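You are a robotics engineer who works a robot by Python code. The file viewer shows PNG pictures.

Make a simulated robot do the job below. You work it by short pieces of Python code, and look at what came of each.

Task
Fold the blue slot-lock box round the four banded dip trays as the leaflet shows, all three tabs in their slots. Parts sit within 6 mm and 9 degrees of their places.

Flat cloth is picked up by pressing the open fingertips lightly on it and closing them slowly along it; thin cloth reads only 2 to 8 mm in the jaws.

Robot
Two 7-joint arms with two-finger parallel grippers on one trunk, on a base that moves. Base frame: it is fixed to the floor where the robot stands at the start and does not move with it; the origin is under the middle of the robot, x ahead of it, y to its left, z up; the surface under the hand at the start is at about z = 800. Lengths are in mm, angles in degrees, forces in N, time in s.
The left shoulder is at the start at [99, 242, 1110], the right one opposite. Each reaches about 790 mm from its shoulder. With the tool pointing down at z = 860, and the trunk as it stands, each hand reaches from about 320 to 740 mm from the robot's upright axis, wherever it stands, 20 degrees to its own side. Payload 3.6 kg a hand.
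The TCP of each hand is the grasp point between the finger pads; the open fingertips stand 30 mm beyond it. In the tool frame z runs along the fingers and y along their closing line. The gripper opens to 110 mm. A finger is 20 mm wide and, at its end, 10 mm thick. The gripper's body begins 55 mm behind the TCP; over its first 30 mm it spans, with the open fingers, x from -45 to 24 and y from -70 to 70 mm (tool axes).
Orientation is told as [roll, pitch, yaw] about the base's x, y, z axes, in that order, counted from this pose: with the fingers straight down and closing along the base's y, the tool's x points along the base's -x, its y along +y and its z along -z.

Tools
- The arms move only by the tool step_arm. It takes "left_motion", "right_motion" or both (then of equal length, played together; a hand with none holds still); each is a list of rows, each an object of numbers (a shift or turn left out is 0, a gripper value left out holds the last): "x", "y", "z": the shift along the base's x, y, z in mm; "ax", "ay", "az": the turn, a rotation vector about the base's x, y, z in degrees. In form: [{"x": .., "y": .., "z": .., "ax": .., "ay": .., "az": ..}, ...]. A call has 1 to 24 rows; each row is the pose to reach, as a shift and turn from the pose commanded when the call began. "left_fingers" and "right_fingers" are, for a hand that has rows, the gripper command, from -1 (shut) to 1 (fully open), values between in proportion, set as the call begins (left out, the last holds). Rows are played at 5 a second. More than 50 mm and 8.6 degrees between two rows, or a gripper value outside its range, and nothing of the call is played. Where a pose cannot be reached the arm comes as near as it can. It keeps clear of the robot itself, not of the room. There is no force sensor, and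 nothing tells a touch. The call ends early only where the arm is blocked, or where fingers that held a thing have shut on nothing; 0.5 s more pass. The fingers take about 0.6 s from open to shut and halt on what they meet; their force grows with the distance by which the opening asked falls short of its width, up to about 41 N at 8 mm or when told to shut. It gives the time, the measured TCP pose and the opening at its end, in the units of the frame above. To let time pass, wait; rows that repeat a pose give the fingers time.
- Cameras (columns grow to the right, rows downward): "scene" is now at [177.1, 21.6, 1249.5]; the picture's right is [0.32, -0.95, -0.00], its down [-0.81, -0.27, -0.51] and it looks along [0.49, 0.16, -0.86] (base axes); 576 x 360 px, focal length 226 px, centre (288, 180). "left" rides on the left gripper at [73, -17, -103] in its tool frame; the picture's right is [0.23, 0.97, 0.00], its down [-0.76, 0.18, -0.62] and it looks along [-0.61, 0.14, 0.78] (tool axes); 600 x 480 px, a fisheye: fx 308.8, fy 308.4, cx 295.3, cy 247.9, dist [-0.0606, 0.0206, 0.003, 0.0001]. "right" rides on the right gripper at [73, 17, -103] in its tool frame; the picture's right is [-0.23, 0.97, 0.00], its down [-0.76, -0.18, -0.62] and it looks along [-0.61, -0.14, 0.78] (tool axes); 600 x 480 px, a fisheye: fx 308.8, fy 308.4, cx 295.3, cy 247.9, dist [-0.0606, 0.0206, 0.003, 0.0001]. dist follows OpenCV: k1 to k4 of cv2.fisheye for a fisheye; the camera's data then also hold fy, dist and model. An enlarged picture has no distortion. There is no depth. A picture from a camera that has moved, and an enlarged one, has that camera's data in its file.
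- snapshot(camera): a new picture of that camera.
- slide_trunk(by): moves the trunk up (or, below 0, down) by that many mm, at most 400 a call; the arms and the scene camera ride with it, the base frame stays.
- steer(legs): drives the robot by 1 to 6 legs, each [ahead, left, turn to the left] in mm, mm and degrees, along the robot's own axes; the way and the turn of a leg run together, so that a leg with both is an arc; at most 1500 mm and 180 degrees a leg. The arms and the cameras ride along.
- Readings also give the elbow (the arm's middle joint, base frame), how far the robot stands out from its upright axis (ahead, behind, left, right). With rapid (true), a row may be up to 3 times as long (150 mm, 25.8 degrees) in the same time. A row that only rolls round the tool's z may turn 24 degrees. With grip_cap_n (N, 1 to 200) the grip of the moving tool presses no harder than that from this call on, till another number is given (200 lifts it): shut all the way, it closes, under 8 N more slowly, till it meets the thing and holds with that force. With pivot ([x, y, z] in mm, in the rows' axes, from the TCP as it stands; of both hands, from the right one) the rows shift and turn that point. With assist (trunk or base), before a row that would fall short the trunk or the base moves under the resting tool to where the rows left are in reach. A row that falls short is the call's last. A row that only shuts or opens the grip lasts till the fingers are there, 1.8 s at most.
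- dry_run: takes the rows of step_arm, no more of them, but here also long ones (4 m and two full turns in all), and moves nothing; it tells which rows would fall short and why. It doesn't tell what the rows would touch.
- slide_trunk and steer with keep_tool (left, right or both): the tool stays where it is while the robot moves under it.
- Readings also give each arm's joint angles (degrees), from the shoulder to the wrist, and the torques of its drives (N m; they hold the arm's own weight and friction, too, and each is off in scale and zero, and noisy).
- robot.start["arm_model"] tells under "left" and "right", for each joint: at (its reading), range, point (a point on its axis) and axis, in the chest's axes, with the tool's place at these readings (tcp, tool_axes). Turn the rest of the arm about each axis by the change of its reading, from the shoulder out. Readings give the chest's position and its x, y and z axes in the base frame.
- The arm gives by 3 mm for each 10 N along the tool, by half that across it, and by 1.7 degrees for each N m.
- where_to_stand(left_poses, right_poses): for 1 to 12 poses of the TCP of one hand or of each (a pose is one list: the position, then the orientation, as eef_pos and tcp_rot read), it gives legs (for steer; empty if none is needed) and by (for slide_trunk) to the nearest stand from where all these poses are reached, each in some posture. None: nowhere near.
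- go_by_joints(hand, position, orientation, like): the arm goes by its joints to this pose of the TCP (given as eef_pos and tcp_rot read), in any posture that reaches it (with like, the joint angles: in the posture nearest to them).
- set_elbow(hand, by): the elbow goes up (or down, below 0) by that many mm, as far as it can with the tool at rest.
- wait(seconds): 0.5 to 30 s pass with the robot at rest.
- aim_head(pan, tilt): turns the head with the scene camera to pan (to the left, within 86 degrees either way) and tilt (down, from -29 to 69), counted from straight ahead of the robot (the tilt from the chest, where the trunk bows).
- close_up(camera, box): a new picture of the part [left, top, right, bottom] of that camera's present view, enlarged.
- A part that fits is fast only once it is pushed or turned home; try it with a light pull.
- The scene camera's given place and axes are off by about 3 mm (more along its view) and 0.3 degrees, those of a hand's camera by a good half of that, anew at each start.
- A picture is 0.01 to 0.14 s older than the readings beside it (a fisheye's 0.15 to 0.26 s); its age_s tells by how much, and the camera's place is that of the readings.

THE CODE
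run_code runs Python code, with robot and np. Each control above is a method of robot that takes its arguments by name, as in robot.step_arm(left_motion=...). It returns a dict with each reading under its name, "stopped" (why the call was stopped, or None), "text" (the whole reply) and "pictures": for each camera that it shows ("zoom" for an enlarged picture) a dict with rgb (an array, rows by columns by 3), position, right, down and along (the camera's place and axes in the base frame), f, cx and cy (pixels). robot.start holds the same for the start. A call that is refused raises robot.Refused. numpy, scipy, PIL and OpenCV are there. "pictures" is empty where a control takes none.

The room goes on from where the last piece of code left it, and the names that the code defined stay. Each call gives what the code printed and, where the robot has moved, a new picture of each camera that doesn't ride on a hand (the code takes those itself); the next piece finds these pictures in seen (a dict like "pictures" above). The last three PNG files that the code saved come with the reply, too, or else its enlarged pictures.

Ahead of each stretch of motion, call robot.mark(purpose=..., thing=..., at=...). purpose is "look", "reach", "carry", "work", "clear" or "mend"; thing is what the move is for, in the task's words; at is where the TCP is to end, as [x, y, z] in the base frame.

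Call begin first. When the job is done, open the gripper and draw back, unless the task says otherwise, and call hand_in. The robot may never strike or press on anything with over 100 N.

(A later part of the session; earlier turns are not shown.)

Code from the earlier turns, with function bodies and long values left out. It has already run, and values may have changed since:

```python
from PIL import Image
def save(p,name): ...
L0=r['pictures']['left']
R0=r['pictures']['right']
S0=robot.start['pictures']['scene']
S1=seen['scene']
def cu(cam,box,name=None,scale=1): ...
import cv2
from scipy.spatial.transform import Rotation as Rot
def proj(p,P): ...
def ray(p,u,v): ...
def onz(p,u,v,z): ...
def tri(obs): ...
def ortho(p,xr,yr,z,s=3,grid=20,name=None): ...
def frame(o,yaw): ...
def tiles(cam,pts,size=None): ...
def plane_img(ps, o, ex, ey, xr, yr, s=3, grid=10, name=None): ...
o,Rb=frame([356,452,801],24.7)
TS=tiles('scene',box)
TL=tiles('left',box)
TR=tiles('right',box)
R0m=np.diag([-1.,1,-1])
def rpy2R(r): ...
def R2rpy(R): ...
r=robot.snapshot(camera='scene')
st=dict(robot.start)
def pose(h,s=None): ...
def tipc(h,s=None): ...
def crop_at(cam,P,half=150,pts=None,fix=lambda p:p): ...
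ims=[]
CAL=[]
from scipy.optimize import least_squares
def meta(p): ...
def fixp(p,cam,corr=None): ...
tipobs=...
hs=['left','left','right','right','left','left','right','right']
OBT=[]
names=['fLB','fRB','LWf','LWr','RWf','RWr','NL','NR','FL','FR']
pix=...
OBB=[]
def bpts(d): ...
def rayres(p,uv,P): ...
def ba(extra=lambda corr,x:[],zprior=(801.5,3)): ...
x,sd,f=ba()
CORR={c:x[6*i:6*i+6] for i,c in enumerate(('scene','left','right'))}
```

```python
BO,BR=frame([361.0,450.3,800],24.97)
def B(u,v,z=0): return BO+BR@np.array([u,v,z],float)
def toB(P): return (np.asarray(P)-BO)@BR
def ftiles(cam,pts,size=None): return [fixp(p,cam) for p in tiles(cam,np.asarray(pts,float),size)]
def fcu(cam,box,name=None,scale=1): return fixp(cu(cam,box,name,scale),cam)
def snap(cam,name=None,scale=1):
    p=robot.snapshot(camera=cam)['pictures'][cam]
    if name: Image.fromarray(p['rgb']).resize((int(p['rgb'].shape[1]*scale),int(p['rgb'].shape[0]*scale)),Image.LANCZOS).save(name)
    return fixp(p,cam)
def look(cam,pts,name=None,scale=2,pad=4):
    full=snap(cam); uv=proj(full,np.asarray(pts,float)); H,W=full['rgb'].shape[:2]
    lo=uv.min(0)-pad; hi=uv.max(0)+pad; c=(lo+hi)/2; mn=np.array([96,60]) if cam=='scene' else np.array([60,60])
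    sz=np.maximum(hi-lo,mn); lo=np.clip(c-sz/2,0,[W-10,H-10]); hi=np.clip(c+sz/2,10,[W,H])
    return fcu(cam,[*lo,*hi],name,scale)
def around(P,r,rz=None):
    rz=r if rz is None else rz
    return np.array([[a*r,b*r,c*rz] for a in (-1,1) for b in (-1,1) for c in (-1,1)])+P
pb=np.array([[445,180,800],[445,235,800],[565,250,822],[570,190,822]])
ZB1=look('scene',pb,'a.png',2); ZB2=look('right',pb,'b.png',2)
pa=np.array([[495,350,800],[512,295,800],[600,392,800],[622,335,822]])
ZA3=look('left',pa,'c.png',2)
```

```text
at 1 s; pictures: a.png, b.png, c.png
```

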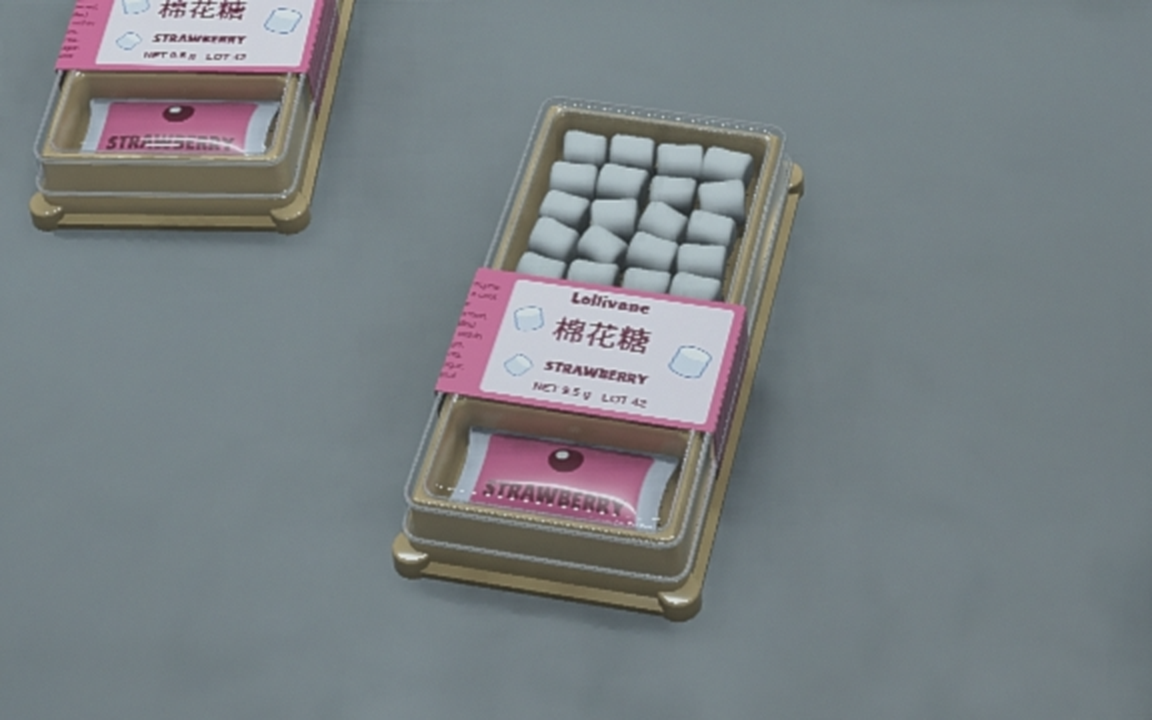

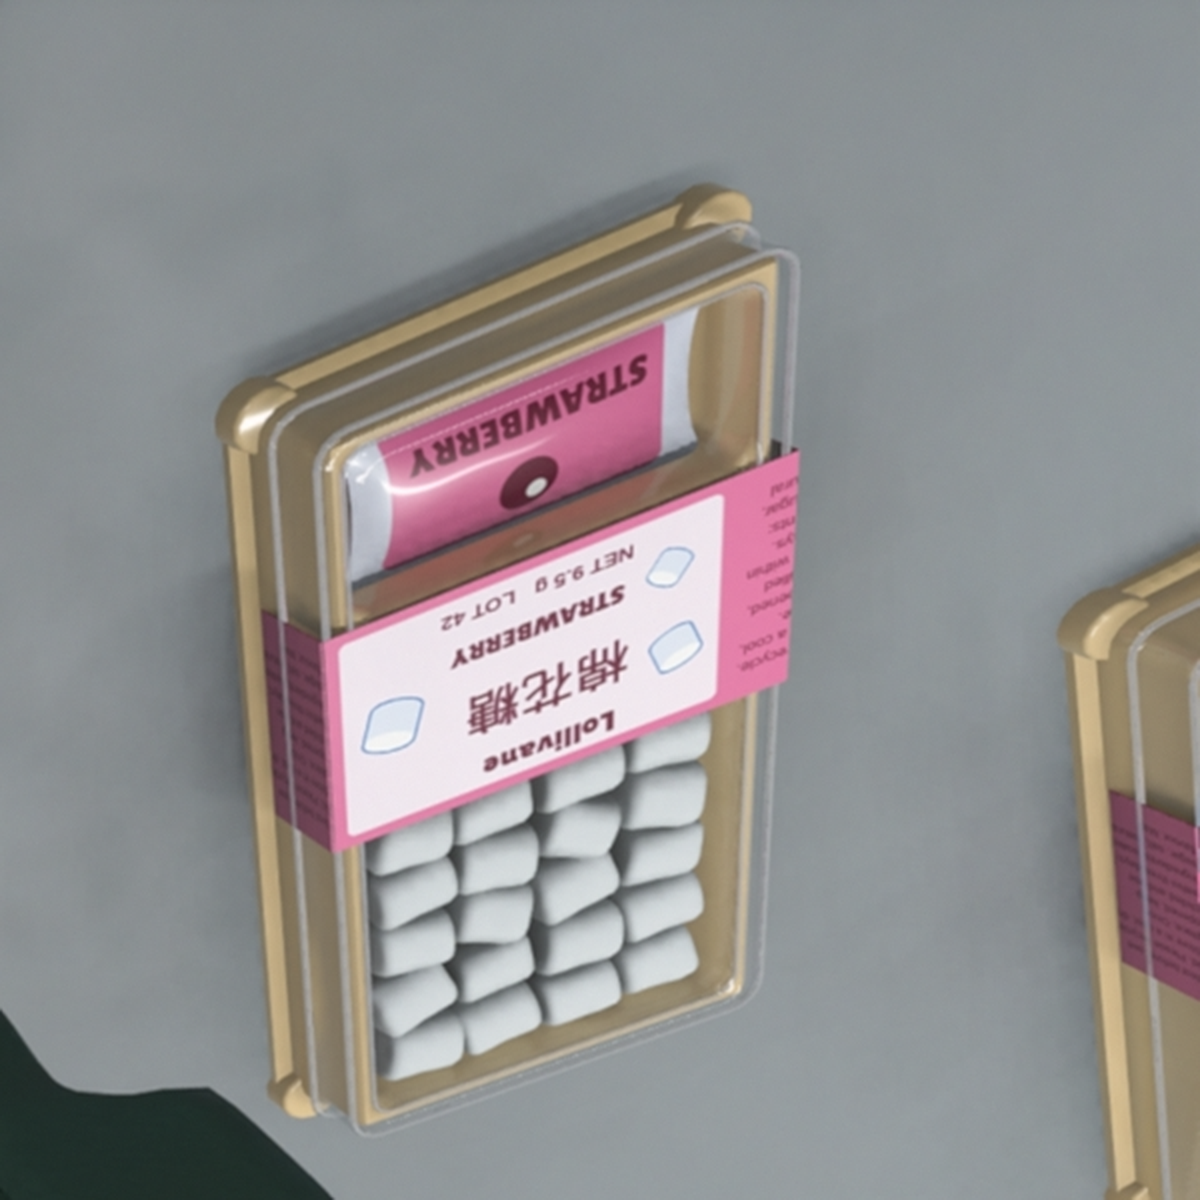

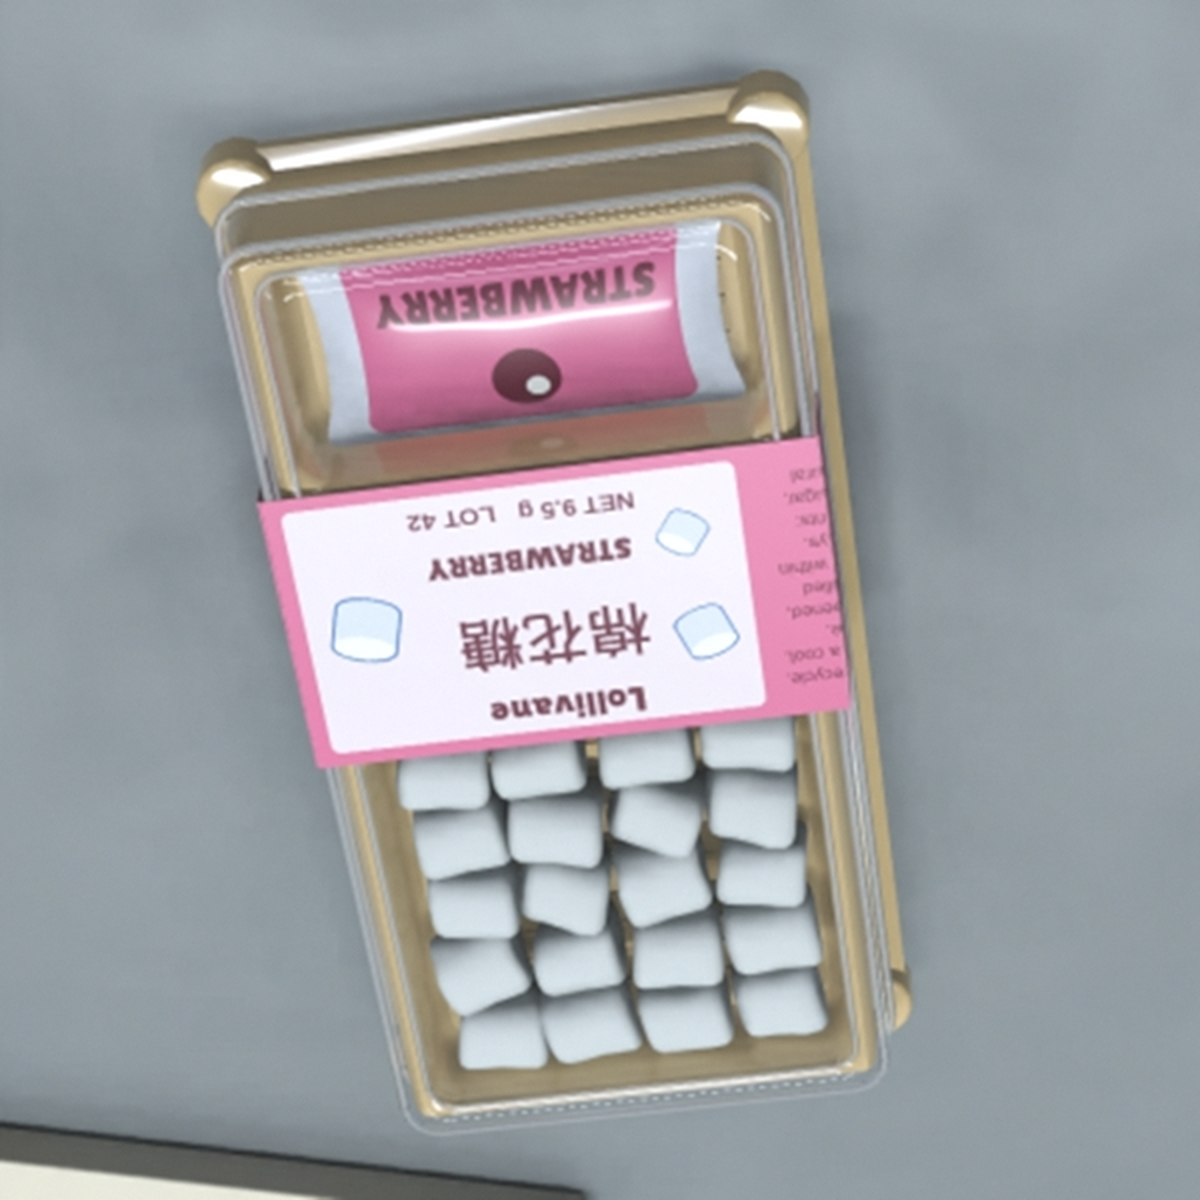

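```python
def T2(*obs): return tri([(p,u/2,v/2) for p,u,v in obs])
bc=[T2((ZB1,*a),(ZB2,*b)) for a,b in [((435,390),(800,449)),((715,432),(322,641)),((746,306),(333,853)),((477,268),(788,680))]]
for b in bc: print(b)
bc=np.array([b[0] for b in bc]); c=bc.mean(0); ey=(bc[0]+bc[3]-bc[1]-bc[2]); yaw=np.degrees(np.arctan2(ey[1],ey[0]))-90
to,tR=frame([c[0],c[1],800],yaw); print(c,yaw); print((bc-to)@tR)
for a,b in [((407,549),(714,208)),((680,598),(256,417)),((789,174),(292,1098))]: X,e=T2((ZB1,*a),(ZB2,*b)); print('foot',(X-to)@tR,e)
plane_img([ZB2],to+[0,0,1],tR[:,0],tR[:,1],(-60,80),(-45,45),7,10,'a.png')
plane_img([ZB2],to+[0,0,c[2]-800],tR[:,0],tR[:,1],(-60,80),(-45,45),7,10,'b.png')
ac=np.array([onz(ZA3,u/2,v/2,c[2]) for u,v in [(818,436),(257,503),(317,769),(852,708)]]); print(ac,ac.mean(0)); ey=(ac[0]+ac[3]-ac[1]-ac[2]); print(np.degrees(np.arctan2(ey[1],ey[0]))-90)
S1f=fixp(S1,'scene'); S0f=fixp(S0,'scene'); L0f=fixp(L0,'left'); R0f=fixp(R0,'right')
a=onz(S0f,145,75,800); b=onz(S0f,271,94,800); print('leaflet foot',a,b,toB(a),toB(b))
plane_img([S0f],BO,BR[:,0],BR[:,1],(-200,420),(-420,420),1.7,20,'c.png');
```

```text
(array([477.89, 232.93, 820.94]), [0.1, 0.1])
(array([488.58, 175.52, 822.53]), [0.2, 0.2])
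(array([520.82, 182.68, 820.82]), [0.2, 0.2])
(array([509.95, 240.26, 819.57]), [0.0, 0.0])
[499.31 207.85 820.97] 10.620124483239891
[[-16.43  28.6   20.94]
 [-16.5  -29.8   22.53]
 [ 16.5  -28.7   20.82]
 [ 16.43  29.9   19.57]]
foot [-44.06  26.95   4.97] [1.0, 1.0]
foot [-41.23 -27.72   1.75] [0.1, 0.1]
foot [ 70.53 -26.34  -0.19] [0.8, 0.8]
[[524.49 356.36 820.97]
 [544.83 302.3  820.97]
 [574.74 313.51 820.97]
 [554.31 367.67 820.97]] [549.59 334.96 820.97]
20.650175045078754
leaflet foot [667.37 669.39 800.  ] [706.8  250.41 800.  ] [370.22  69.28   0.  ] [ 229.09 -327.19    0.  ]
at 1 s; pictures: a.png, b.png, c.png
```

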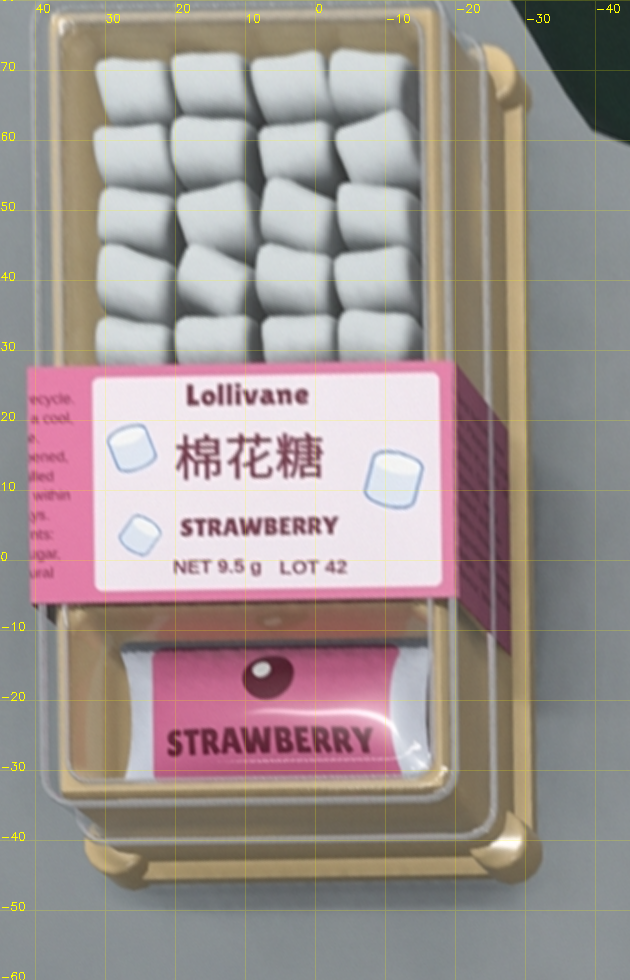

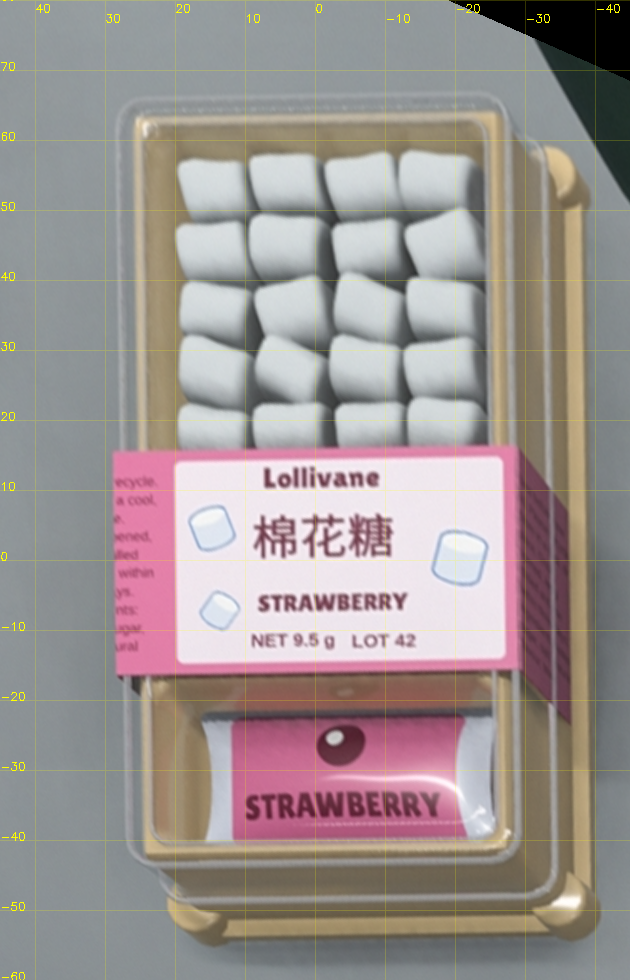

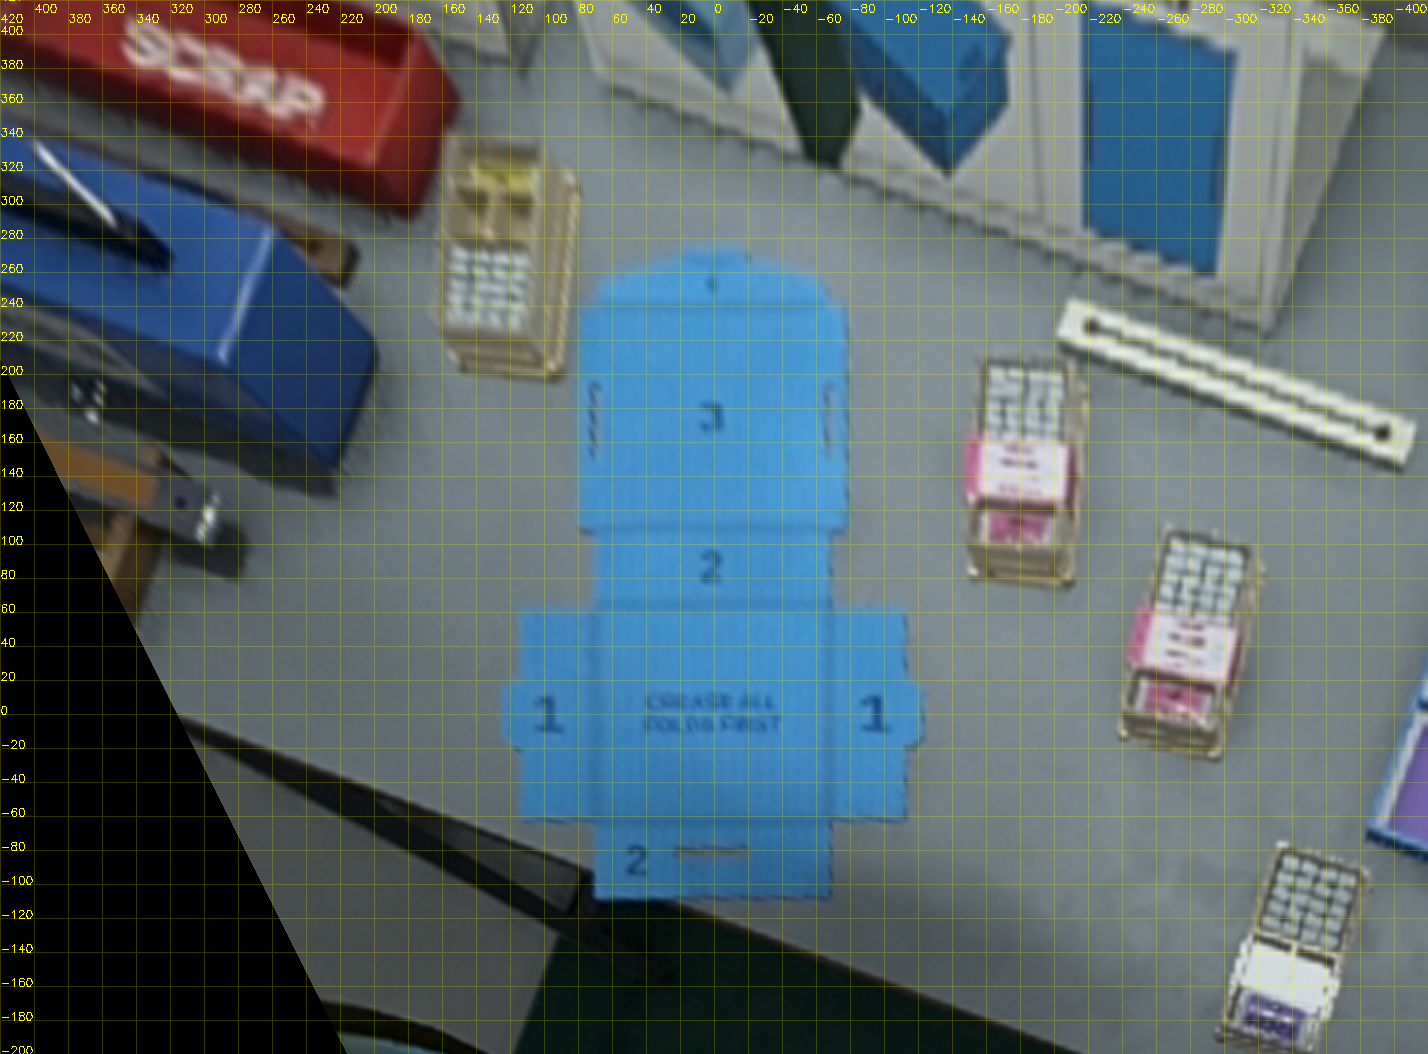

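```python
AM=robot.start['arm_model']
def fk(h,q):
    m=AM[h]; R=np.eye(3); t=np.zeros(3); pts=[]; axs=[]
    for i in range(7):
        p=np.array(m['point'][i]); a=np.array(m['axis'][i]); a/=np.linalg.norm(a)
        pts.append(R@p+t); axs.append(R@a)
        Ri=Rot.from_rotvec(a*np.radians(q[i]-m['at'][i])).as_matrix()
        t=t+R@(p-Ri@p); R=R@Ri
    return R@np.array(m['tcp'])+t,R@np.array(m['tool_axes']).T,np.array(pts),np.array(axs)
def chest(s=None):
    s=s or st; return np.array(s['chest position']),np.array(s['chest axes']).T
def chest_at(x,y,hd):
    c,C=chest(robot.start); oo,RR=frame([x,y,0],hd); return oo+RR@c,RR@C
def ik(h,P,R,q0,ch):
    c,C=ch; P=C.T@(P-c); R=C.T@R; q=np.array(q0,float); lim=np.array(AM[h]['range'])
    for it in range(60):
        p,Rc,pts,axs=fk(h,q); e=np.r_[(P-p)/200,Rot.from_matrix(R@Rc.T).as_rotvec()]
        if np.linalg.norm(e)<1e-3: break
        J=np.vstack([np.cross(axs,p-pts).T/200,axs.T]); dq=J.T@np.linalg.solve(J@J.T+1e-3*np.eye(6),e)
        dq=np.degrees(dq); dq*=min(1,8/abs(dq).max()); q=np.clip(q+dq,lim[:,0]+1,lim[:,1]-1)
    return q,np.linalg.norm(e)*200,C@pts[3]+c
def rv(ax,deg): return Rot.from_rotvec(np.array(ax,float)*np.radians(deg)).as_matrix()
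def ori(yaw=0,tu=0,tv=0):
    # box frame; tu: top of hand leans toward +u ; tv: top of hand leans toward +v
    return BR@rv([0,1,0],tu)@rv([1,0,0],-tv)@rv([0,0,1],yaw)@R0m
def at(P,R,loc=(0,0,30)): return (np.array(P,float)-R@np.array(loc,float),R)
def pl(ps): return [[*map(float,p),*map(float,R2rpy(R))] for p,R in ps]
Lp=[at(B(0,124,0),ori(-90)),at(B(0,57,38),ori(-90)),at(B(150,20,0),ori(-90,0,25)),at(B(0,20,0),ori(-90,0,25))]
Rp=[at(B(0,-20,0),ori(90,0,-25)),at(B(285,0,0),ori(0,-6)),at(B(50,0,113),ori(0)),at(B(0,-124,0),ori(90))]
print(robot.where_to_stand(left_poses=pl(Lp),right_poses=pl(Rp))['text'])
for D,sh in ((360,30),(380,40),(400,40)):
    s=B(-D,sh); ch=chest_at(s[0],s[1],25); print(D,s)
    for h,ps in (('left',Lp),('right',Rp)):
        q=st[h+'_joint angles']
        for P,R in ps:
            q,e,el=ik(h,P,R,q,ch); print(h,q.round(),round(e,1),toB(el).round())
print(robot.where_to_stand(right_poses=[[840,-280,835,0,0,-50]])['text'])
```

```text
legs: [[75.0, 300.0, 0.0], [0.0, 0.0, 30.0]]
by: 0.0
360 [ 21.99 325.52 800.  ]
left [-65. 146.  62. 129. 103. -78.  35.] 56.4 [  8. 425. 355.]
left [-65. 146.  73. 125. 113. -86.  43.] 117.5 [  8. 423. 360.]
left [-65. 146.  62.  97. 116. -45. -11.] 131.4 [  8. 425. 354.]
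left [-65. 146.  60. 128.  80. -47.  33.] 91.4 [  8. 426. 354.]
right [ 120.   29. -133.  131. -121.   35. -171.] 0.2 [  15. -344.  373.]
right [ 107.   -3. -125.   48.  -88.   75. -155.] 0.0 [  49. -171.  315.]
right [ 133.   14. -117.  114.  -89.   74. -113.] 0.0 [  12. -260.  454.]
right [ 138.   15. -146.  134. -103.   37. -171.] 39.4 [   1. -275.  469.]
380 [ -0.37 326.15 800.  ]
left [-65. 146.  63. 125. 105. -78.  32.] 68.2 [-12. 435. 355.]
left [-65. 146.  73. 121. 114. -86.  39.] 129.5 [-12. 433. 360.]
left [-65. 146.  62.  93. 119. -47. -15.] 155.4 [-12. 435. 355.]
left [-65. 146.  61. 123.  85. -46.  28.] 103.5 [-12. 435. 354.]
right [ 127.   24. -143.  128. -112.   22. -171.] 0.2 [  -6. -311.  410.]
right [ 107.   -8. -136.   38.  -72.   73. -164.] 0.0 [  26. -139.  312.]
right [ 143.    8. -129.  111.  -72.   61. -120.] 0.0 [ -31. -224.  497.]
right [ 138.   17. -146.  130.  -97.   37. -171.] 64.9 [ -21. -278.  466.]
400 [-18.5 317.7 800. ]
left [-65. 146.  63. 121. 107. -78.  27.] 69.8 [-32. 435. 355.]
left [-65. 146.  73. 117. 115. -86.  35.] 131.2 [-32. 433. 360.]
left [-65. 146.  62.  88. 124. -48. -19.] 169.4 [-32. 435. 355.]
left [-65. 146.  61. 120.  89. -45.  22.] 104.6 [-32. 435. 354.]
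right [ 133.   15. -146.  124.  -94.    9. -171.] 41.1 [ -26. -268.  444.]
right [  99.  -15. -138.   15.  -71.   83. -171.] 33.0 [-10. -96. 262.]
right [ 142.    8. -131.  107.  -70.   62. -125.] 0.0 [ -47. -221.  492.]
right [ 136.   19. -146.  126.  -94.   41. -171.] 82.8 [ -38. -289.  456.]
legs: [[150.0, -75.0, 0.0], [0.0, 0.0, 30.0]]
by: 0.0
at 1 s; pictures: scene
```

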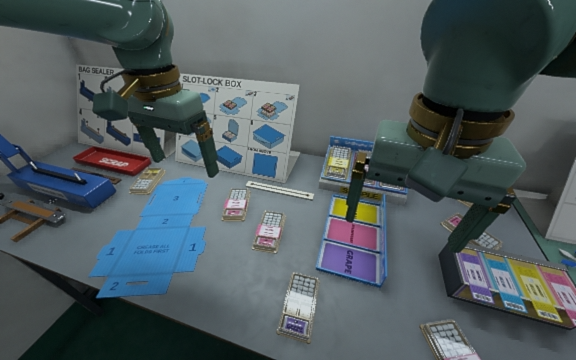

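```python
def ik(h,P,R,q0,ch,wq=0.002):
    c,C=ch; P=C.T@(P-c); R=C.T@R; lim=np.array(AM[h]['range'])+[2,-2]; q0=np.clip(np.array(q0,float),lim[:,0]+.01,lim[:,1]-.01)
    mid=lim.mean(1); hw=(lim[:,1]-lim[:,0])/2
    def f(q):
        p,Rc,pts,axs=fk(h,q); return np.r_[(p-P),200*Rot.from_matrix(Rc@R.T).as_rotvec(),wq*10*(q-q0),.5*((q-mid)/hw)**7]
    def J(q):
        p,Rc,pts,axs=fk(h,q); return np.vstack([np.cross(axs,p-pts).T*np.pi/180,200*axs.T*np.pi/180,wq*10*np.eye(7),np.diag(3.5*((q-mid)/hw)**6/hw)])
    s=least_squares(f,q0,J,bounds=(lim[:,0],lim[:,1]),max_nfev=40)
    return s.x,np.linalg.norm(s.fun[:6]),C@fk(h,s.x)[2][3]+c
def lerp(a,b,t): return (a[0]+(b[0]-a[0])*t,Rot.from_rotvec(Rot.from_matrix(b[1]@a[1].T).as_rotvec()*t).as_matrix()@a[1])
def follow(h,ps,ch,q=None,n=6,show=True):
    q=np.array(st[h+'_joint angles'] if q is None else q,float); p,R,_,_=fk(h,q); cur=(ch[1]@p+ch[0],Rot.from_matrix(ch[1]@R).as_matrix())
    for tg in ps:
        em=0
        for t in np.arange(1,n+1)/n:
            q,e,el=ik(h,*lerp(cur,tg,t),q,ch); em=max(e,em)
        cur=tg
        if show: print(h,q.round(),round(e,1),round(em,1),toB(el).round())
    return q
for D,sh,hd in ((350,20,25),(380,40,30)):
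    s=B(-D,sh); ch=chest_at(s[0],s[1],hd); print(D,s)
    follow('left',Lp,ch); follow('right',Rp,ch)
```

```text
350 [ 35.27 320.68 800.  ]
left [-64. 145.  57. 135.  98. -70.  29.] 28.9 28.9 [ 14. 421. 357.]
left [-64. 145.  67. 135. 105. -70.  28.] 65.8 65.8 [ 15. 419. 361.]
left [-64. 145.  56. 112. 107. -34. -13.] 71.5 71.5 [ 14. 421. 356.]
left [-64. 145.  53. 134.  78. -36.  24.] 50.1 64.5 [ 14. 422. 355.]
right [ 116.   29. -129.  133. -125.   40. -170.] 0.0 0.0 [  28. -355.  356.]
right [ 105.   -2. -119.   51.  -95.   77. -152.] 0.0 0.0 [  60. -186.  310.]
right [ 125.   15. -108.  114.  -99.   84. -111.] 0.0 0.0 [  37. -276.  419.]
right [ 134.   17. -145.  137. -114.   46. -170.] 8.4 8.4 [  20. -297.  447.]
380 [ -0.37 326.15 800.  ]
left [-64. 145.  60. 129. 100. -64.  16.] 67.0 67.0 [-52. 471. 358.]
left [-64. 145.  68. 131. 104. -63.  17.] 105.4 105.4 [-51. 469. 362.]
left [-64. 145.  58. 112. 108. -30. -18.] 131.1 131.1 [-52. 471. 357.]
left [-64. 145.  56. 130.  87. -32.   9.] 93.0 122.1 [-52. 471. 356.]
right [ 125.   35. -141.  133. -120.   30. -170.] 0.0 0.0 [   9. -331.  390.]
right [ 107.    6. -123.   52.  -91.   75. -154.] 0.0 0.0 [  52. -173.  317.]
right [ 128.   24. -113.  116.  -97.   82. -114.] 0.0 0.0 [  19. -272.  426.]
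right [ 131.   30. -145.  139. -126.   57. -170.] 26.9 26.9 [   7. -312.  420.]
at 1 s; pictures: none, as the robot has not moved
```

```python
def oriy(yaw,pitch=0,roll=0):
    # yaw in box frame, then lean toward the camera side by pitch, then lean top toward own +y by roll
    return BR@rv([0,0,1],yaw)@rv([0,1,0],-pitch)@rv([1,0,0],-roll)@R0m
Lp=[at(B(0,100,40),ori(0)),at(B(0,30,38),ori(0,0,20)),at(B(150,20,0),oriy(-45,30)),at(B(0,20,0),oriy(-45,30)),at(B(0,33,5),ori(0)),at(B(-80,0,30),ori(0,0,25)),at(B(0,80,30),ori(-60,0,30)),at(B(0,80,30),ori(90,0,45))]
Rp=[at(B(0,-20,0),oriy(45,30)),at(B(285,0,0),ori(0,-6)),at(B(50,0,113),ori(0)),at(B(0,-100,0),ori(0)),at(B(0,-30,38),ori(0,0,-20)),at(B(0,33,5),ori(0)),at(B(-80,0,30),ori(0,0,-25)),at(B(0,-80,30),ori(60,0,-30)),at(B(0,-80,30),ori(-90,0,-45))]
s=B(-370,15); ch=chest_at(s[0],s[1],27); print(s)
follow('right',Rp,ch)
rng=np.random.default_rng(0); lim=np.array(AM['left']['range']); sols=[]
for i in range(40):
    q,e,el=ik('left',*Lp[0],rng.uniform(lim[:,0],lim[:,1]),ch,wq=1e-4)
    if e<1 and not any(abs(q-s_[0]).max()<25 for s_ in sols): sols.append((q,toB(el)))
for q,el in sols: print(q.round(),el.round())
```

```text
[ 19.25 307.7  800.  ]
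right [ 112.   25. -128.  140. -162.   68. -108.] 9.4 9.4 [  32. -324.  340.]
right [ 101.   -1. -112.   44. -103.   83. -157.] 0.0 0.0 [  47. -179.  291.]
right [ 119.   18. -103.  112. -105.   92. -115.] 0.0 0.0 [  34. -283.  392.]
right [ 109.   35. -116.  131. -125.   82. -105.] 0.0 0.0 [  14. -369.  326.]
right [ 103.   39. -105.  133. -122.   70. -102.] 0.0 0.0 [   3. -389.  303.]
right [ 106.   10. -109.  114. -120.   86.  -98.] 0.0 0.0 [  50. -237.  316.]
right [  99.   32. -108.  142. -135.   68.  -82.] 10.1 10.1 [  19. -356.  284.]
right [ 118.   51. -129.  136. -110.   41. -167.] 0.0 8.6 [ -46. -445.  349.]
right [  99.   65. -115.  133.  -97.   34.  -40.] 0.0 0.0 [ -98. -488.  288.]
[ 100.   27.  -98.  126. -128.  101. -114.] [  6. 387. 294.]
[  95.   28.  -93.  126.  115. -108.  131.] [  2. 389. 269.]
[ 118.   22. -115.  126.  113.  -78.  120.] [  8. 365. 376.]
at 1 s; pictures: none, as the robot has not moved
```

```python
CMD={h:pose(h) for h in ('left','right')}
def rows(h,ps,base=None):
    p0,R0_=base or CMD[h]; out=[]
    for p,R in ps:
        d=p-p0; a=np.degrees(Rot.from_matrix(R@R0_.T).as_rotvec())
        out.append(dict(zip(('x','y','z','ax','ay','az'),map(float,np.r_[d,a]))))
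    return out
def asif(ps,x,y,hd):
    oo,RR=frame([x,y,0],hd); cx,cy,chd=st['robot x, y, heading']; o2,R2=frame([cx,cy,0],chd)
    return [(o2+R2@RR.T@(p-oo),R2@RR.T@R) for p,R in ps]
s=B(-450,0); print(s); ch=chest_at(s[0],s[1],25)
print(robot.dry_run(left_motion=rows('left',asif(Lp,s[0],s[1],25)))['text'])
print(robot.dry_run(right_motion=rows('right',asif(Rp,s[0],s[1],25)))['text'])
follow('left',Lp,ch,[95,28,-93,126,115,-108,131]); print(); follow('left',Lp,ch,[100,27,-98,126,-128,101,-114]);
```

```text
[-46.94 260.34 800.  ]
left hand would fall short: row 1, 2, 3, 4, 5, 6, 7 (row 1: joint 1, 2 at its end (1 is at the shoulder); short by 29.0 mm and 0.0 degrees; another posture of the arm reaches the last pose; with assist the robot looks for a place from which the rows are in reach)
right hand would fall short: row 2, 3, 8, 9 (row 2: joint 7 at its end (1 is at the shoulder); short by 53.0 mm and 9.0 degrees; another posture of the arm reaches the last pose; with assist the robot looks for a place from which the rows are in reach)
left [  94.   31.  -89.  112.  116. -108.  116.] 0.0 0.0 [-73. 380. 268.]
left [ 83.  31. -79. 112. 106. -92. 105.] 0.0 0.0 [-86. 381. 220.]
left [ 77.  24. -76.  91.  78. -76.  42.] 0.0 0.0 [-81. 343. 188.]
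left [ 71.  32. -82. 124.  69. -90.  71.] 0.0 0.0 [-111.  385.  169.]
left [  88.   19.  -89.  103.  111. -109.  119.] 0.0 0.0 [-57. 317. 234.]
left [ 75.  31. -78. 127.  95. -91. 119.] 0.0 0.0 [-99. 378. 183.]
left [ 68.  44. -65. 116. 106. -87.  30.] 0.0 0.0 [-144.  438.  180.]
left [ 73.  53. -77. 115. 112. -58. 155.] 0.0 0.0 [-164.  473.  210.]

left [ 103.   31. -100.  112. -123.   97. -128.] 0.0 0.0 [-69. 377. 307.]
left [  93.   32.  -91.  112. -119.   80. -123.] 0.0 0.0 [-76. 384. 262.]
left [  99.   24. -106.   91. -124.   53. -162.] 0.0 0.0 [-56. 341. 281.]
left [ 102.   28. -115.  124. -152.   64. -130.] 0.0 0.0 [-65. 367. 296.]
left [ 104.   17. -107.  103. -119.   88. -119.] 0.0 0.0 [-45. 307. 307.]
left [  94.   32.  -98.  127. -126.   71. -102.] 0.0 0.0 [-75. 381. 262.]
left [ 127.   33. -138.  120.  -90.   25. -170.] 16.9 16.9 [-95. 397. 401.]
left [ 109.   49. -122.  115.  -67.   30.  -60.] 0.0 0.2 [-126.  460.  318.]
at 1 s; pictures: scene
```

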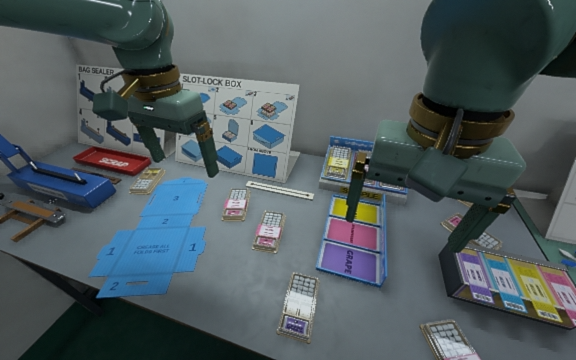

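```python
def upd(r,sync=False):
    global st
    st={**st,**{k:v for k,v in r.items() if k!='pictures'}}
    if r.get('stopped'): print('STOPPED',r['stopped'])
    if sync:
        for h in CMD: CMD[h]=pose(h)
    return r
def leg_to(x,y,hd,cur=None):
    cx,cy,chd=cur or st['robot x, y, heading']; th=np.radians(hd-chd); d=rv([0,0,1],-chd)[:2,:2]@[x-cx,y-cy]
    V=np.eye(2) if abs(th)<1e-4 else np.array([[np.sin(th),np.cos(th)-1],[1-np.cos(th),np.sin(th)]])/th
    return [*map(float,np.linalg.solve(V,d)),float(hd-chd)]
def mark(p,t,P): robot.mark(purpose=p,thing=t,at=[round(float(a),1) for a in P])
s=B(-450,0)
mark('reach','blue slot-lock box',B(-20,-30,273))
r=upd(robot.steer(legs=[leg_to(s[0],s[1],25)]),True)
r=upd(robot.aim_head(pan=0,tilt=52),True); print(r['text'])
```

```text
time_s: 4.9
left_eef_pos: [202.2, 741.7, 1064.4]
left_tcp_rot: [0.0, -0.1, 25.3]
left_gripper_width: 109.8
left_joint angles: [-3.0, 131.0, 23.3, 115.7, 153.9, -90.7, 62.2]
left_joint torques: [8.68, 6.69, 6.68, -2.76, 0.15, -0.18, 0.17]
left_elbow: [-81.5, 766.7, 1307.0]
right_eef_pos: [337.9, 413.8, 1074.1]
right_tcp_rot: [0.1, 0.1, 25.3]
right_gripper_width: 110.0
right_joint angles: [131.5, 19.2, -92.7, 106.4, -96.6, 108.2, -128.3]
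right_joint torques: [12.72, 1.86, 5.61, -3.29, 0.12, -0.02, -0.2]
right_elbow: [423.2, 137.0, 1251.9]
trunk travel left (down, up): [-227.0, 536.0]
robot x, y, heading: [-46.0, 268.1, 25.1]
stands out: [486.0, 292.0, 549.0, 370.0]
chest position: [25.9, 298.8, 1113.1]
chest axes: [[0.8819, 0.4164, -0.221], [-0.427, 0.9042, -0.0001], [0.1998, 0.0945, 0.9753]]
head pan, tilt: [0.0, 52.0]
at 5 s; pictures: scene
```

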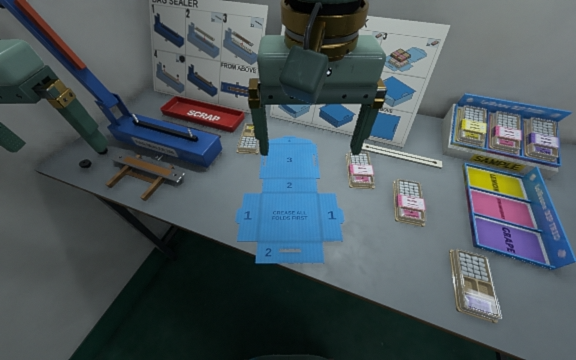

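```python
TH=1.5; ZT=799.7
side=[(0,61.7),(44,61.7),(44,20),(48.8,20),(54.4,14.4),(54.4,-14.4),(48.8,-20),(44,-20),(44,-61.7),(0,-61.7)]
def rect(a,b,c,d): return [(a,c),(b,c),(b,d),(a,d)]
PAN={'base':(None,0,0,[rect(-63.2,63.2,-68.8,68.8)]),
'L':('base',90,68.8,[side]),'R':('base',-90,68.8,[side]),
'F':('base',180,63.2,[rect(0,44.5,-68.8,68.8),rect(15.9,22,-22.3,22.3)]),
'K':('base',0,63.2,[rect(0,45.5,-68.8,68.8)]),
'D':('K',0,45.5,[rect(0,130.9,-78.8,78.8),rect(41.6,84.6,66.5,71.1),rect(41.6,84.6,-71.1,-66.5)]),
'P':('D',0,130.9,[[(0,68),(16,65),(25.4,28),(25.4,-28),(16,-65),(0,-68)]]),
'T':('P',0,25.4,[[(0,20),(3,20),(8.5,16),(8.5,-16),(3,-20),(0,-20)]])}
ANG={k:0. for k in 'LRFKDPT'}
def pframes(ang=None,bo=None,br=None):
    ang={**ANG,**(ang or {})}; bo=BO if bo is None else bo; br=BR if br is None else br
    F={'base':(np.array([bo[0],bo[1],ZT+TH/2]),br)}
    for k,(par,yaw,d,_) in PAN.items():
        if par:
            o_,R_=F[par]; R1=R_@rv([0,0,1],yaw); F[k]=(o_+R1[:,0]*d,R1@rv([0,1,0],-ang[k]))
    return F
def overlay(p,name,scale=2,ang=None,off=TH/2,pts=None,gam=1,only=None):
    im=cv2.resize((255*(p['rgb']/255.)**gam).astype(np.uint8),None,fx=scale,fy=scale,interpolation=cv2.INTER_CUBIC); F=pframes(ang)
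    for k in (only if only is not None else PAN):
        for poly in PAN[k][3]:
            P=np.array([[a,b,off] for a,b in poly+poly[:1]])@F[k][1].T+F[k][0]
            for A_,B_ in zip(P[:-1],P[1:]):
                n=max(2,int(np.linalg.norm(B_-A_)/2))
                for q in proj(p,np.linspace(A_,B_,n))*scale-.5:
                    if abs(q).max()<5000: cv2.circle(im,(int(round(q[0])),int(round(q[1]))),1,(255,40,0),-1)
    if pts is not None:
        for q in proj(p,pts)*scale-.5:
            if abs(q).max()<5000: cv2.drawMarker(im,(int(round(q[0])),int(round(q[1]))),(255,255,0),cv2.MARKER_CROSS,9,1)
    if name: Image.fromarray(im).save(name)
    return im
def BB(u0,u1,v0,v1,z0=0,z1=0): return np.array([B(u,v,z) for u in (u0,u1) for v in (v0,v1) for z in (z0,z1)])
Zs=look('scene',BB(-110,110,-125,125)); overlay(Zs,'a.png')
Zr=look('right',BB(-110,110,-125,125)); overlay(Zr,'b.png')
cu('scene',[262,10,340,100],'c.png',1.5);
```

```text
at 5 s; pictures: a.png, b.png, c.png
```

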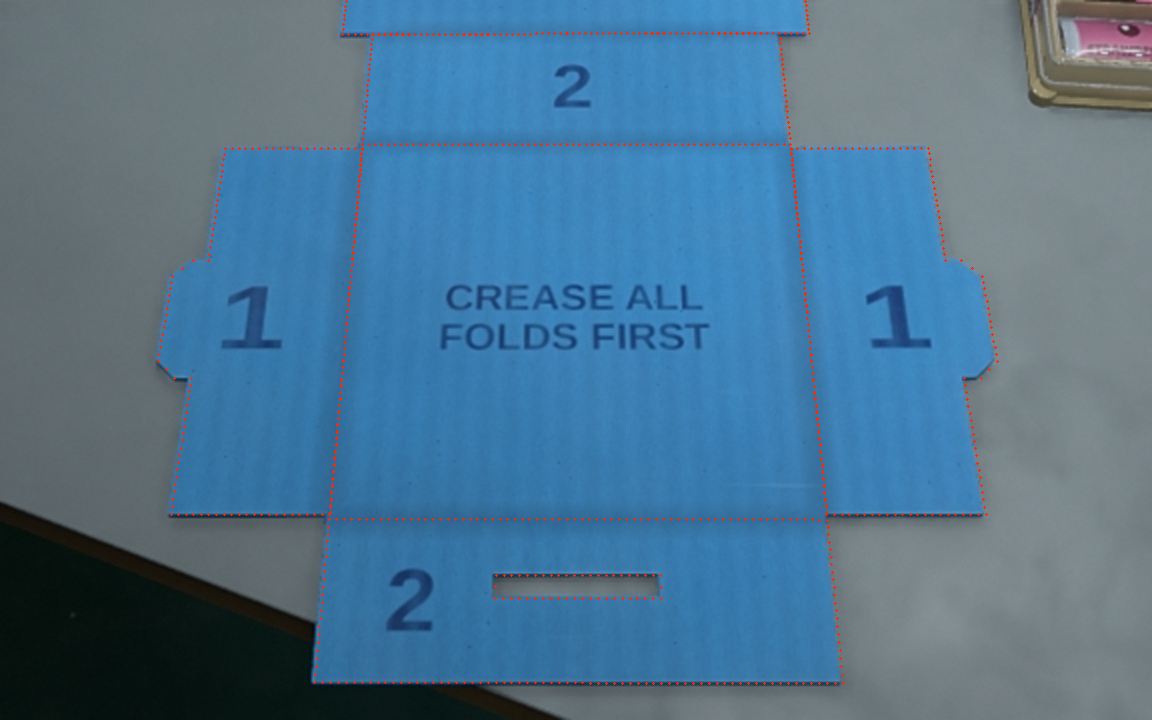

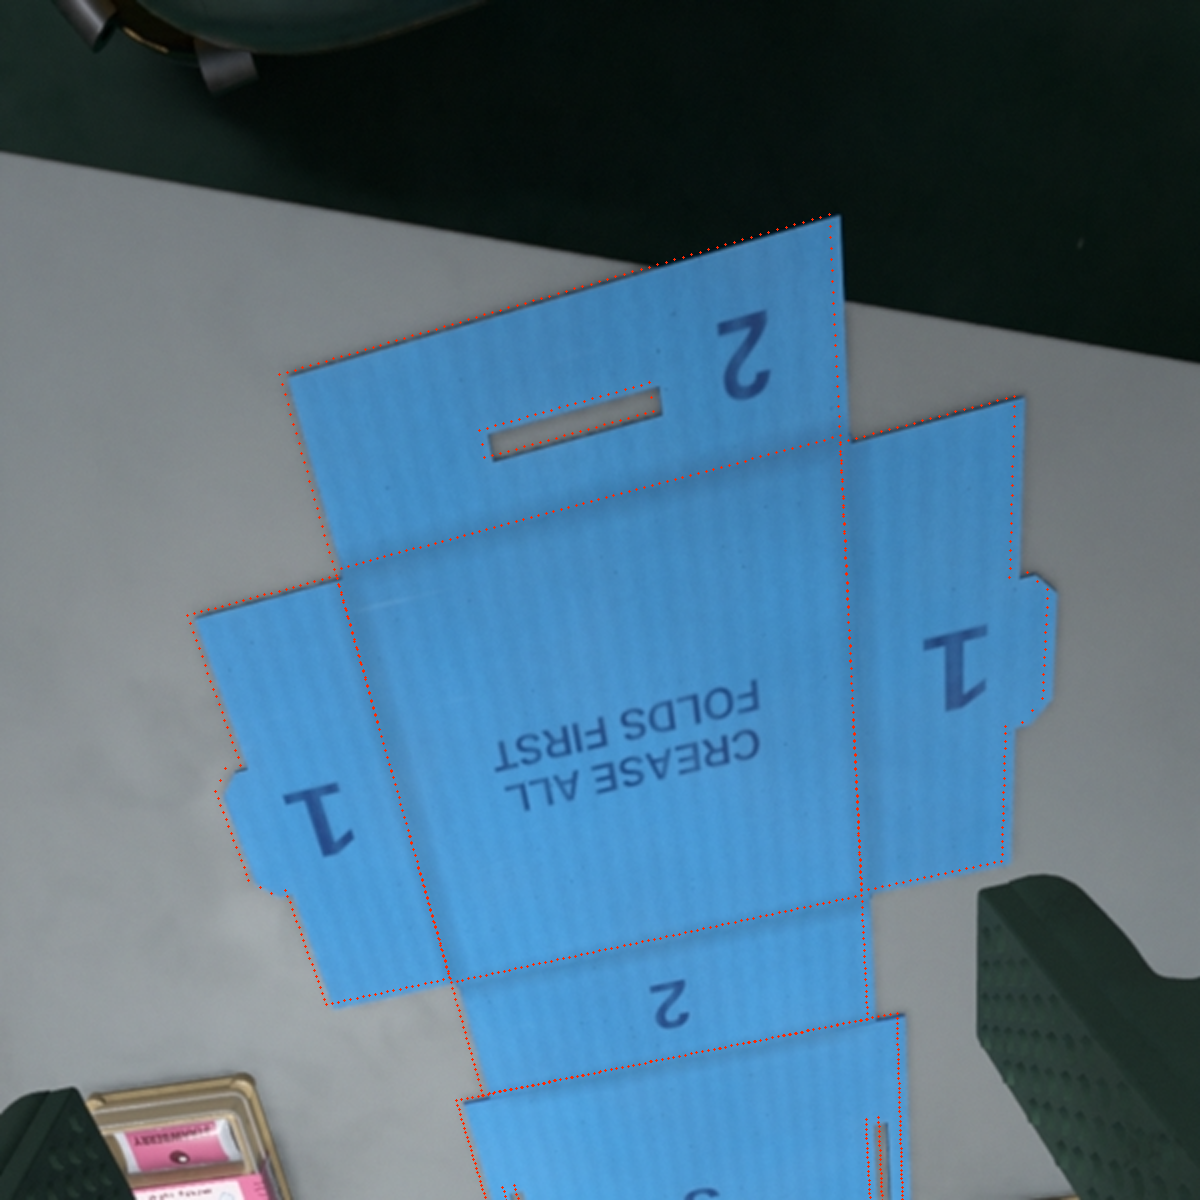

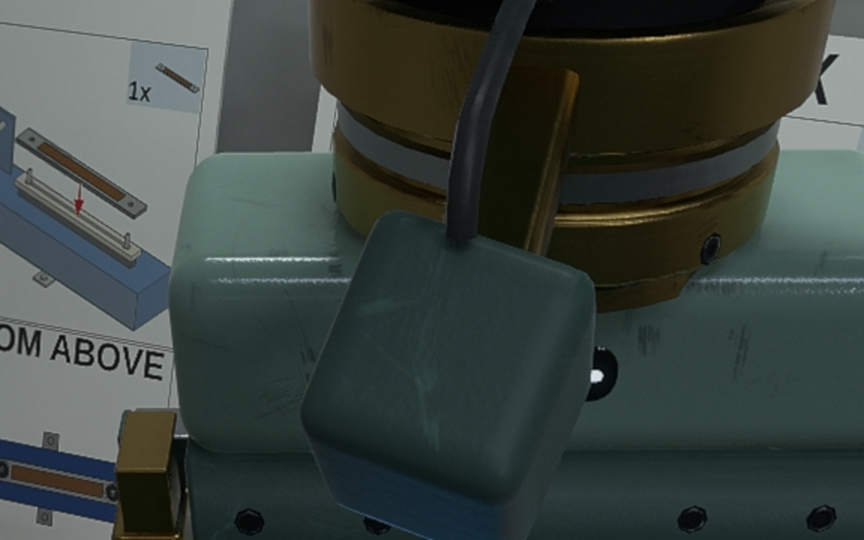

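```python
for Z,px in ((Zs,[(312.5,681),(842,681),(169,514),(223,149),(983,514),(928,149),(341,33),(808,33)]),(Zr,[(839,216),(288,377),(1025,398),(1010,863),(195,619),(331,1007),(905,1016),(464,1104)])):
    for n,q in zip(names,px): OBB.append((Z['cam'],Z['raw'],np.array(q)/2,n))
x,sd,f=ba(); print(x[:18].reshape(3,6)); print(x[18:],sd[18:]); print(np.sqrt((f**2).mean()),abs(f).max())
CORR={c:x[6*i:6*i+6] for i,c in enumerate(('scene','left','right'))}
BO,BR=frame([x[20],x[21],800],x[23])
# hand model: boxes (lo,hi) in tool frame
def hboxes(h,w):
    s=-1 if h=='left' else 1; a=w/2; yb=max(62,a+17)
    return {'f+':([-10,a,8],[10,a+10,30]),'f-':([-10,-a-10,8],[10,-a,30]),'F+':([-10,a,-55],[10,a+14,8]),'F-':([-10,-a-14,-55],[10,-a,8]),
     'body':([-45,-yb,-85],[24,yb,-55]),'up':([-45,-65,-102],[28,65,-75]),'wrist':([-42,-42,-150],[42,42,-100]),'w2':([-50,-50,-245],[50,50,-150]),'cam':([56,s*19-22,-140],[104,s*19+22,-90])}
def bsample(lo,hi,step):
    g=np.stack(np.meshgrid(*[np.linspace(a,b,max(2,int((b-a)/step)+1)) for a,b in zip(lo,hi)],indexing='ij'),-1).reshape(-1,3)
    return g[(np.isclose(g,lo)|np.isclose(g,hi)).any(1)]
def hdist(h,ps,w,P,skip=()):
    Q=(P-ps[0])@ps[1]; best=(1e9,None)
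    for k,(lo,hi) in hboxes(h,w).items():
        if k in skip: continue
        d=np.maximum(np.array(lo)-Q,Q-np.array(hi)); e=(np.linalg.norm(np.maximum(d,0),axis=1)+np.minimum(d.max(1),0)).min()
        if e<best[0]: best=(round(float(e),1),k)
    return best
def hpts(h,ps,w,skip=()): return np.vstack([bsample(lo,hi,8) for k,(lo,hi) in hboxes(h,w).items() if k not in skip])@ps[1].T+ps[0]
def hh(pl_,wl,pr,wr): return hdist('left',pl_,wl,hpts('right',pr,wr)),hdist('right',pr,wr,hpts('left',pl_,wl))[1]
def ppts(k,ang=None):
    poly=np.array(PAN[k][3][0],np.float32); lo=poly.min(0); hi=poly.max(0)
    if k not in PP: PP[k]=np.array([[a,b,0] for a in np.linspace(lo[0],hi[0],int((hi[0]-lo[0])/2.5)+2) for b in np.linspace(lo[1],hi[1],int((hi[1]-lo[1])/2.5)+2) if cv2.pointPolygonTest(poly,(float(a),float(b)),True)>-.1])
    F=pframes(ang)[k]; return PP[k]@F[1].T+F[0]
PP={}
def hb(h,ps,w,ang=None,skip=()): return {k:d for k in PAN for d in [hdist(h,ps,w,ppts(k,ang),skip)] if d[0]<15}
def gcmd(w): return float(np.clip(w/55-1,-1,1))
def pdist(a,b): return np.linalg.norm(a[0]-b[0]),np.degrees(Rot.from_matrix(b[1]@a[1].T).magnitude())
def path(start,wps,v=40,w=7,n=None,rnd=.35):
    # rounded polyline with eased timing; v mm/row, w deg/row at peak
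    P=[start]+list(wps); seg=[max(d/v,a/w,1e-3) for d,a in (pdist(a,b) for a,b in zip(P[:-1],P[1:]))]
    dense=[P[0]]
    for i in range(1,len(P)-1):
        c=rnd*min(seg[i-1],seg[i]); a=lerp(P[i],P[i-1],c/seg[i-1]); b=lerp(P[i],P[i+1],c/seg[i])
        dense+=[lerp(lerp(a,P[i],t),lerp(P[i],b,t),t) for t in np.linspace(0,1,7)]
    dense.append(P[-1]); S=np.r_[0,np.cumsum([max(d/v,a/w,1e-6) for d,a in (pdist(a,b) for a,b in zip(dense[:-1],dense[1:]))])]
    n=n or int(np.ceil(S[-1]))+2
    sp=np.minimum(1,np.minimum((np.arange(n)+1)/2.,(n-np.arange(n))/3.)); tt=np.cumsum(sp)/sp.sum()*S[-1]; out=[]
    for t in tt:
        i=int(min(np.searchsorted(S,t,side='right')-1,len(S)-2)); out.append(lerp(dense[i],dense[i+1],min(1,(t-S[i])/(S[i+1]-S[i]))))
    return out
def show(hs=('left','right')):
    for h in hs:
        p,R=pose(h); print(h,'tcp(box)',toB(p),'err',(p-CMD[h][0])@BR,'rot err',np.degrees(Rot.from_matrix(R@CMD[h][1].T).as_rotvec())@BR,'w',st[h+'_gripper_width'],'q',np.round(st[h+'_joint angles']))
def play(L=None,R=None,lw=None,rw=None,dry=False,**kw):
    n=max(len(L or []),len(R or [])); tr={h:list(t)+[t[-1]]*(n-len(t)) for h,t in (('left',L),('right',R)) if t}
    if dry:
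        idx=np.unique(np.linspace(0,n-1,min(n,24)).round().astype(int))
        print(n,'rows;',robot.dry_run(**{h+'_motion':rows(h,[t[i] for i in idx]) for h,t in tr.items()})['text']); return
    for i in range(0,n,24):
        a={h+'_motion':rows(h,t[i:i+24]) for h,t in tr.items()}
        if i==0:
            if lw is not None: a['left_fingers']=gcmd(lw)
            if rw is not None: a['right_fingers']=gcmd(rw)
        r=upd(robot.step_arm(**a,**kw))
        for h,t in tr.items(): CMD[h]=t[i:i+24][-1]
        extra=[l for l in r['text'].split('\n') if l.split(':')[0] not in robot.start]
        if extra: print(extra)
        if r.get('stopped'): show(); raise RuntimeError('stopped')
    show(tr.keys()); return r
def go(L=None,R=None,lw=None,rw=None,v=40,w=7,dry=False,**kw):
    n=max(len(path(CMD[h],t,v,w)) for h,t in (('left',L),('right',R)) if t)
    return play(L and path(CMD['left'],L,v,w,n),R and path(CMD['right'],R,v,w,n),lw,rw,dry,**kw)
WP=36
def wallpose(sg,th,r,tilt,w=WP,u=0,dz=0):
    # pad's bottom edge at polar (r,th) about the side crease
    t=np.radians(th); return at(B(u,sg*(68.8+r*np.cos(t)),ZT-800+TH/2+r*np.sin(t)+dz),ori(0,0,sg*tilt),(0,sg*w/2,30))
HR=at(B(0,-20,1),oriy(45,30),(10,0,30))
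for th,tl in ((0,4),(60,10),(120,15),(140,20),(140,0)):
    p=wallpose(1,th,52.5,tl); print(th,hh(p,WP,HR,40),hb('left',p,WP,{'L':th}),hb('right',HR,40,{'L':th}))
```

```text
[[ 1.77 -2.48  2.55  0.2  -0.07  0.32]
 [-3.15  0.68  2.68 -0.08 -0.01  0.09]
 [-0.44  0.57  1.6   0.13 -0.12  0.12]]
[  0.57  -0.01 360.95 451.87 799.76  24.91 108.01  69.16  61.84 113.39 109.29 240.33  79.13] [0.14 0.36 0.37 0.2  0.54 0.04 0.19 0.15 0.12 0.12 0.22 0.38 0.12]
0.7392567819666461 2.4540790028548276
0 ((23.8, 'up'), 'body') {'base': (7.3, 'f-'), 'L': (-0.1, 'f+')} {'base': (0.8, 'f-')}
60 ((32.8, 'body'), 'body') {'L': (-0.6, 'f+')} {'base': (0.8, 'f-')}
120 ((7.0, 'F-'), 'body') {'L': (0.4, 'f+')} {'base': (0.8, 'f-')}
140 ((2.0, 'F-'), 'up') {'L': (0.2, 'f+')} {'base': (0.8, 'f-')}
140 ((-14.2, 'body'), 'wrist') {'L': (0.4, 'f+')} {'base': (0.8, 'f-')}
at 5 s; pictures: none, as the robot has not moved
```

```python
ZT=799.3
hv=(B(-5,190,190),ori(0,0,4))
q,e,el=ik('left',*hv,[100,33,-94,112,118,-108,116],chest()); print(q,e)
q0=np.array(st['left_joint angles']); c,C=chest()
for t in np.linspace(0,1,7):
    p,R,pts,_=fk('left',q0+(q-q0)*t); print(toB(C@p+c).round(),toB(C@pts[3]+c).round(),(C@R[:,2]@BR).round(2))
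```

```text
[ 111.31   49.16  -86.46  118.97  138.09 -112.7   107.16] 0.004061592382196943
[-22. 329. 265.] [-269.  472.  507.] [ 0. -0. -1.]
[-48. 398. 258.] [-332.  520.  456.] [ 0.07 -0.12 -0.99]
[-59. 411. 222.] [-352.  549.  382.] [ 0.09 -0.28 -0.96]
[-48. 374. 187.] [-325.  556.  314.] [ 0.06 -0.41 -0.91]
[-27. 307. 173.] [-261.  543.  279.] [-0.02 -0.44 -0.9 ]
[-13. 237. 177.] [-187.  510.  289.] [-0.06 -0.33 -0.94]
[ -5. 190. 190.] [-129.  462.  344.] [-0.   -0.07 -1.  ]
at 5 s; pictures: none, as the robot has not moved
```

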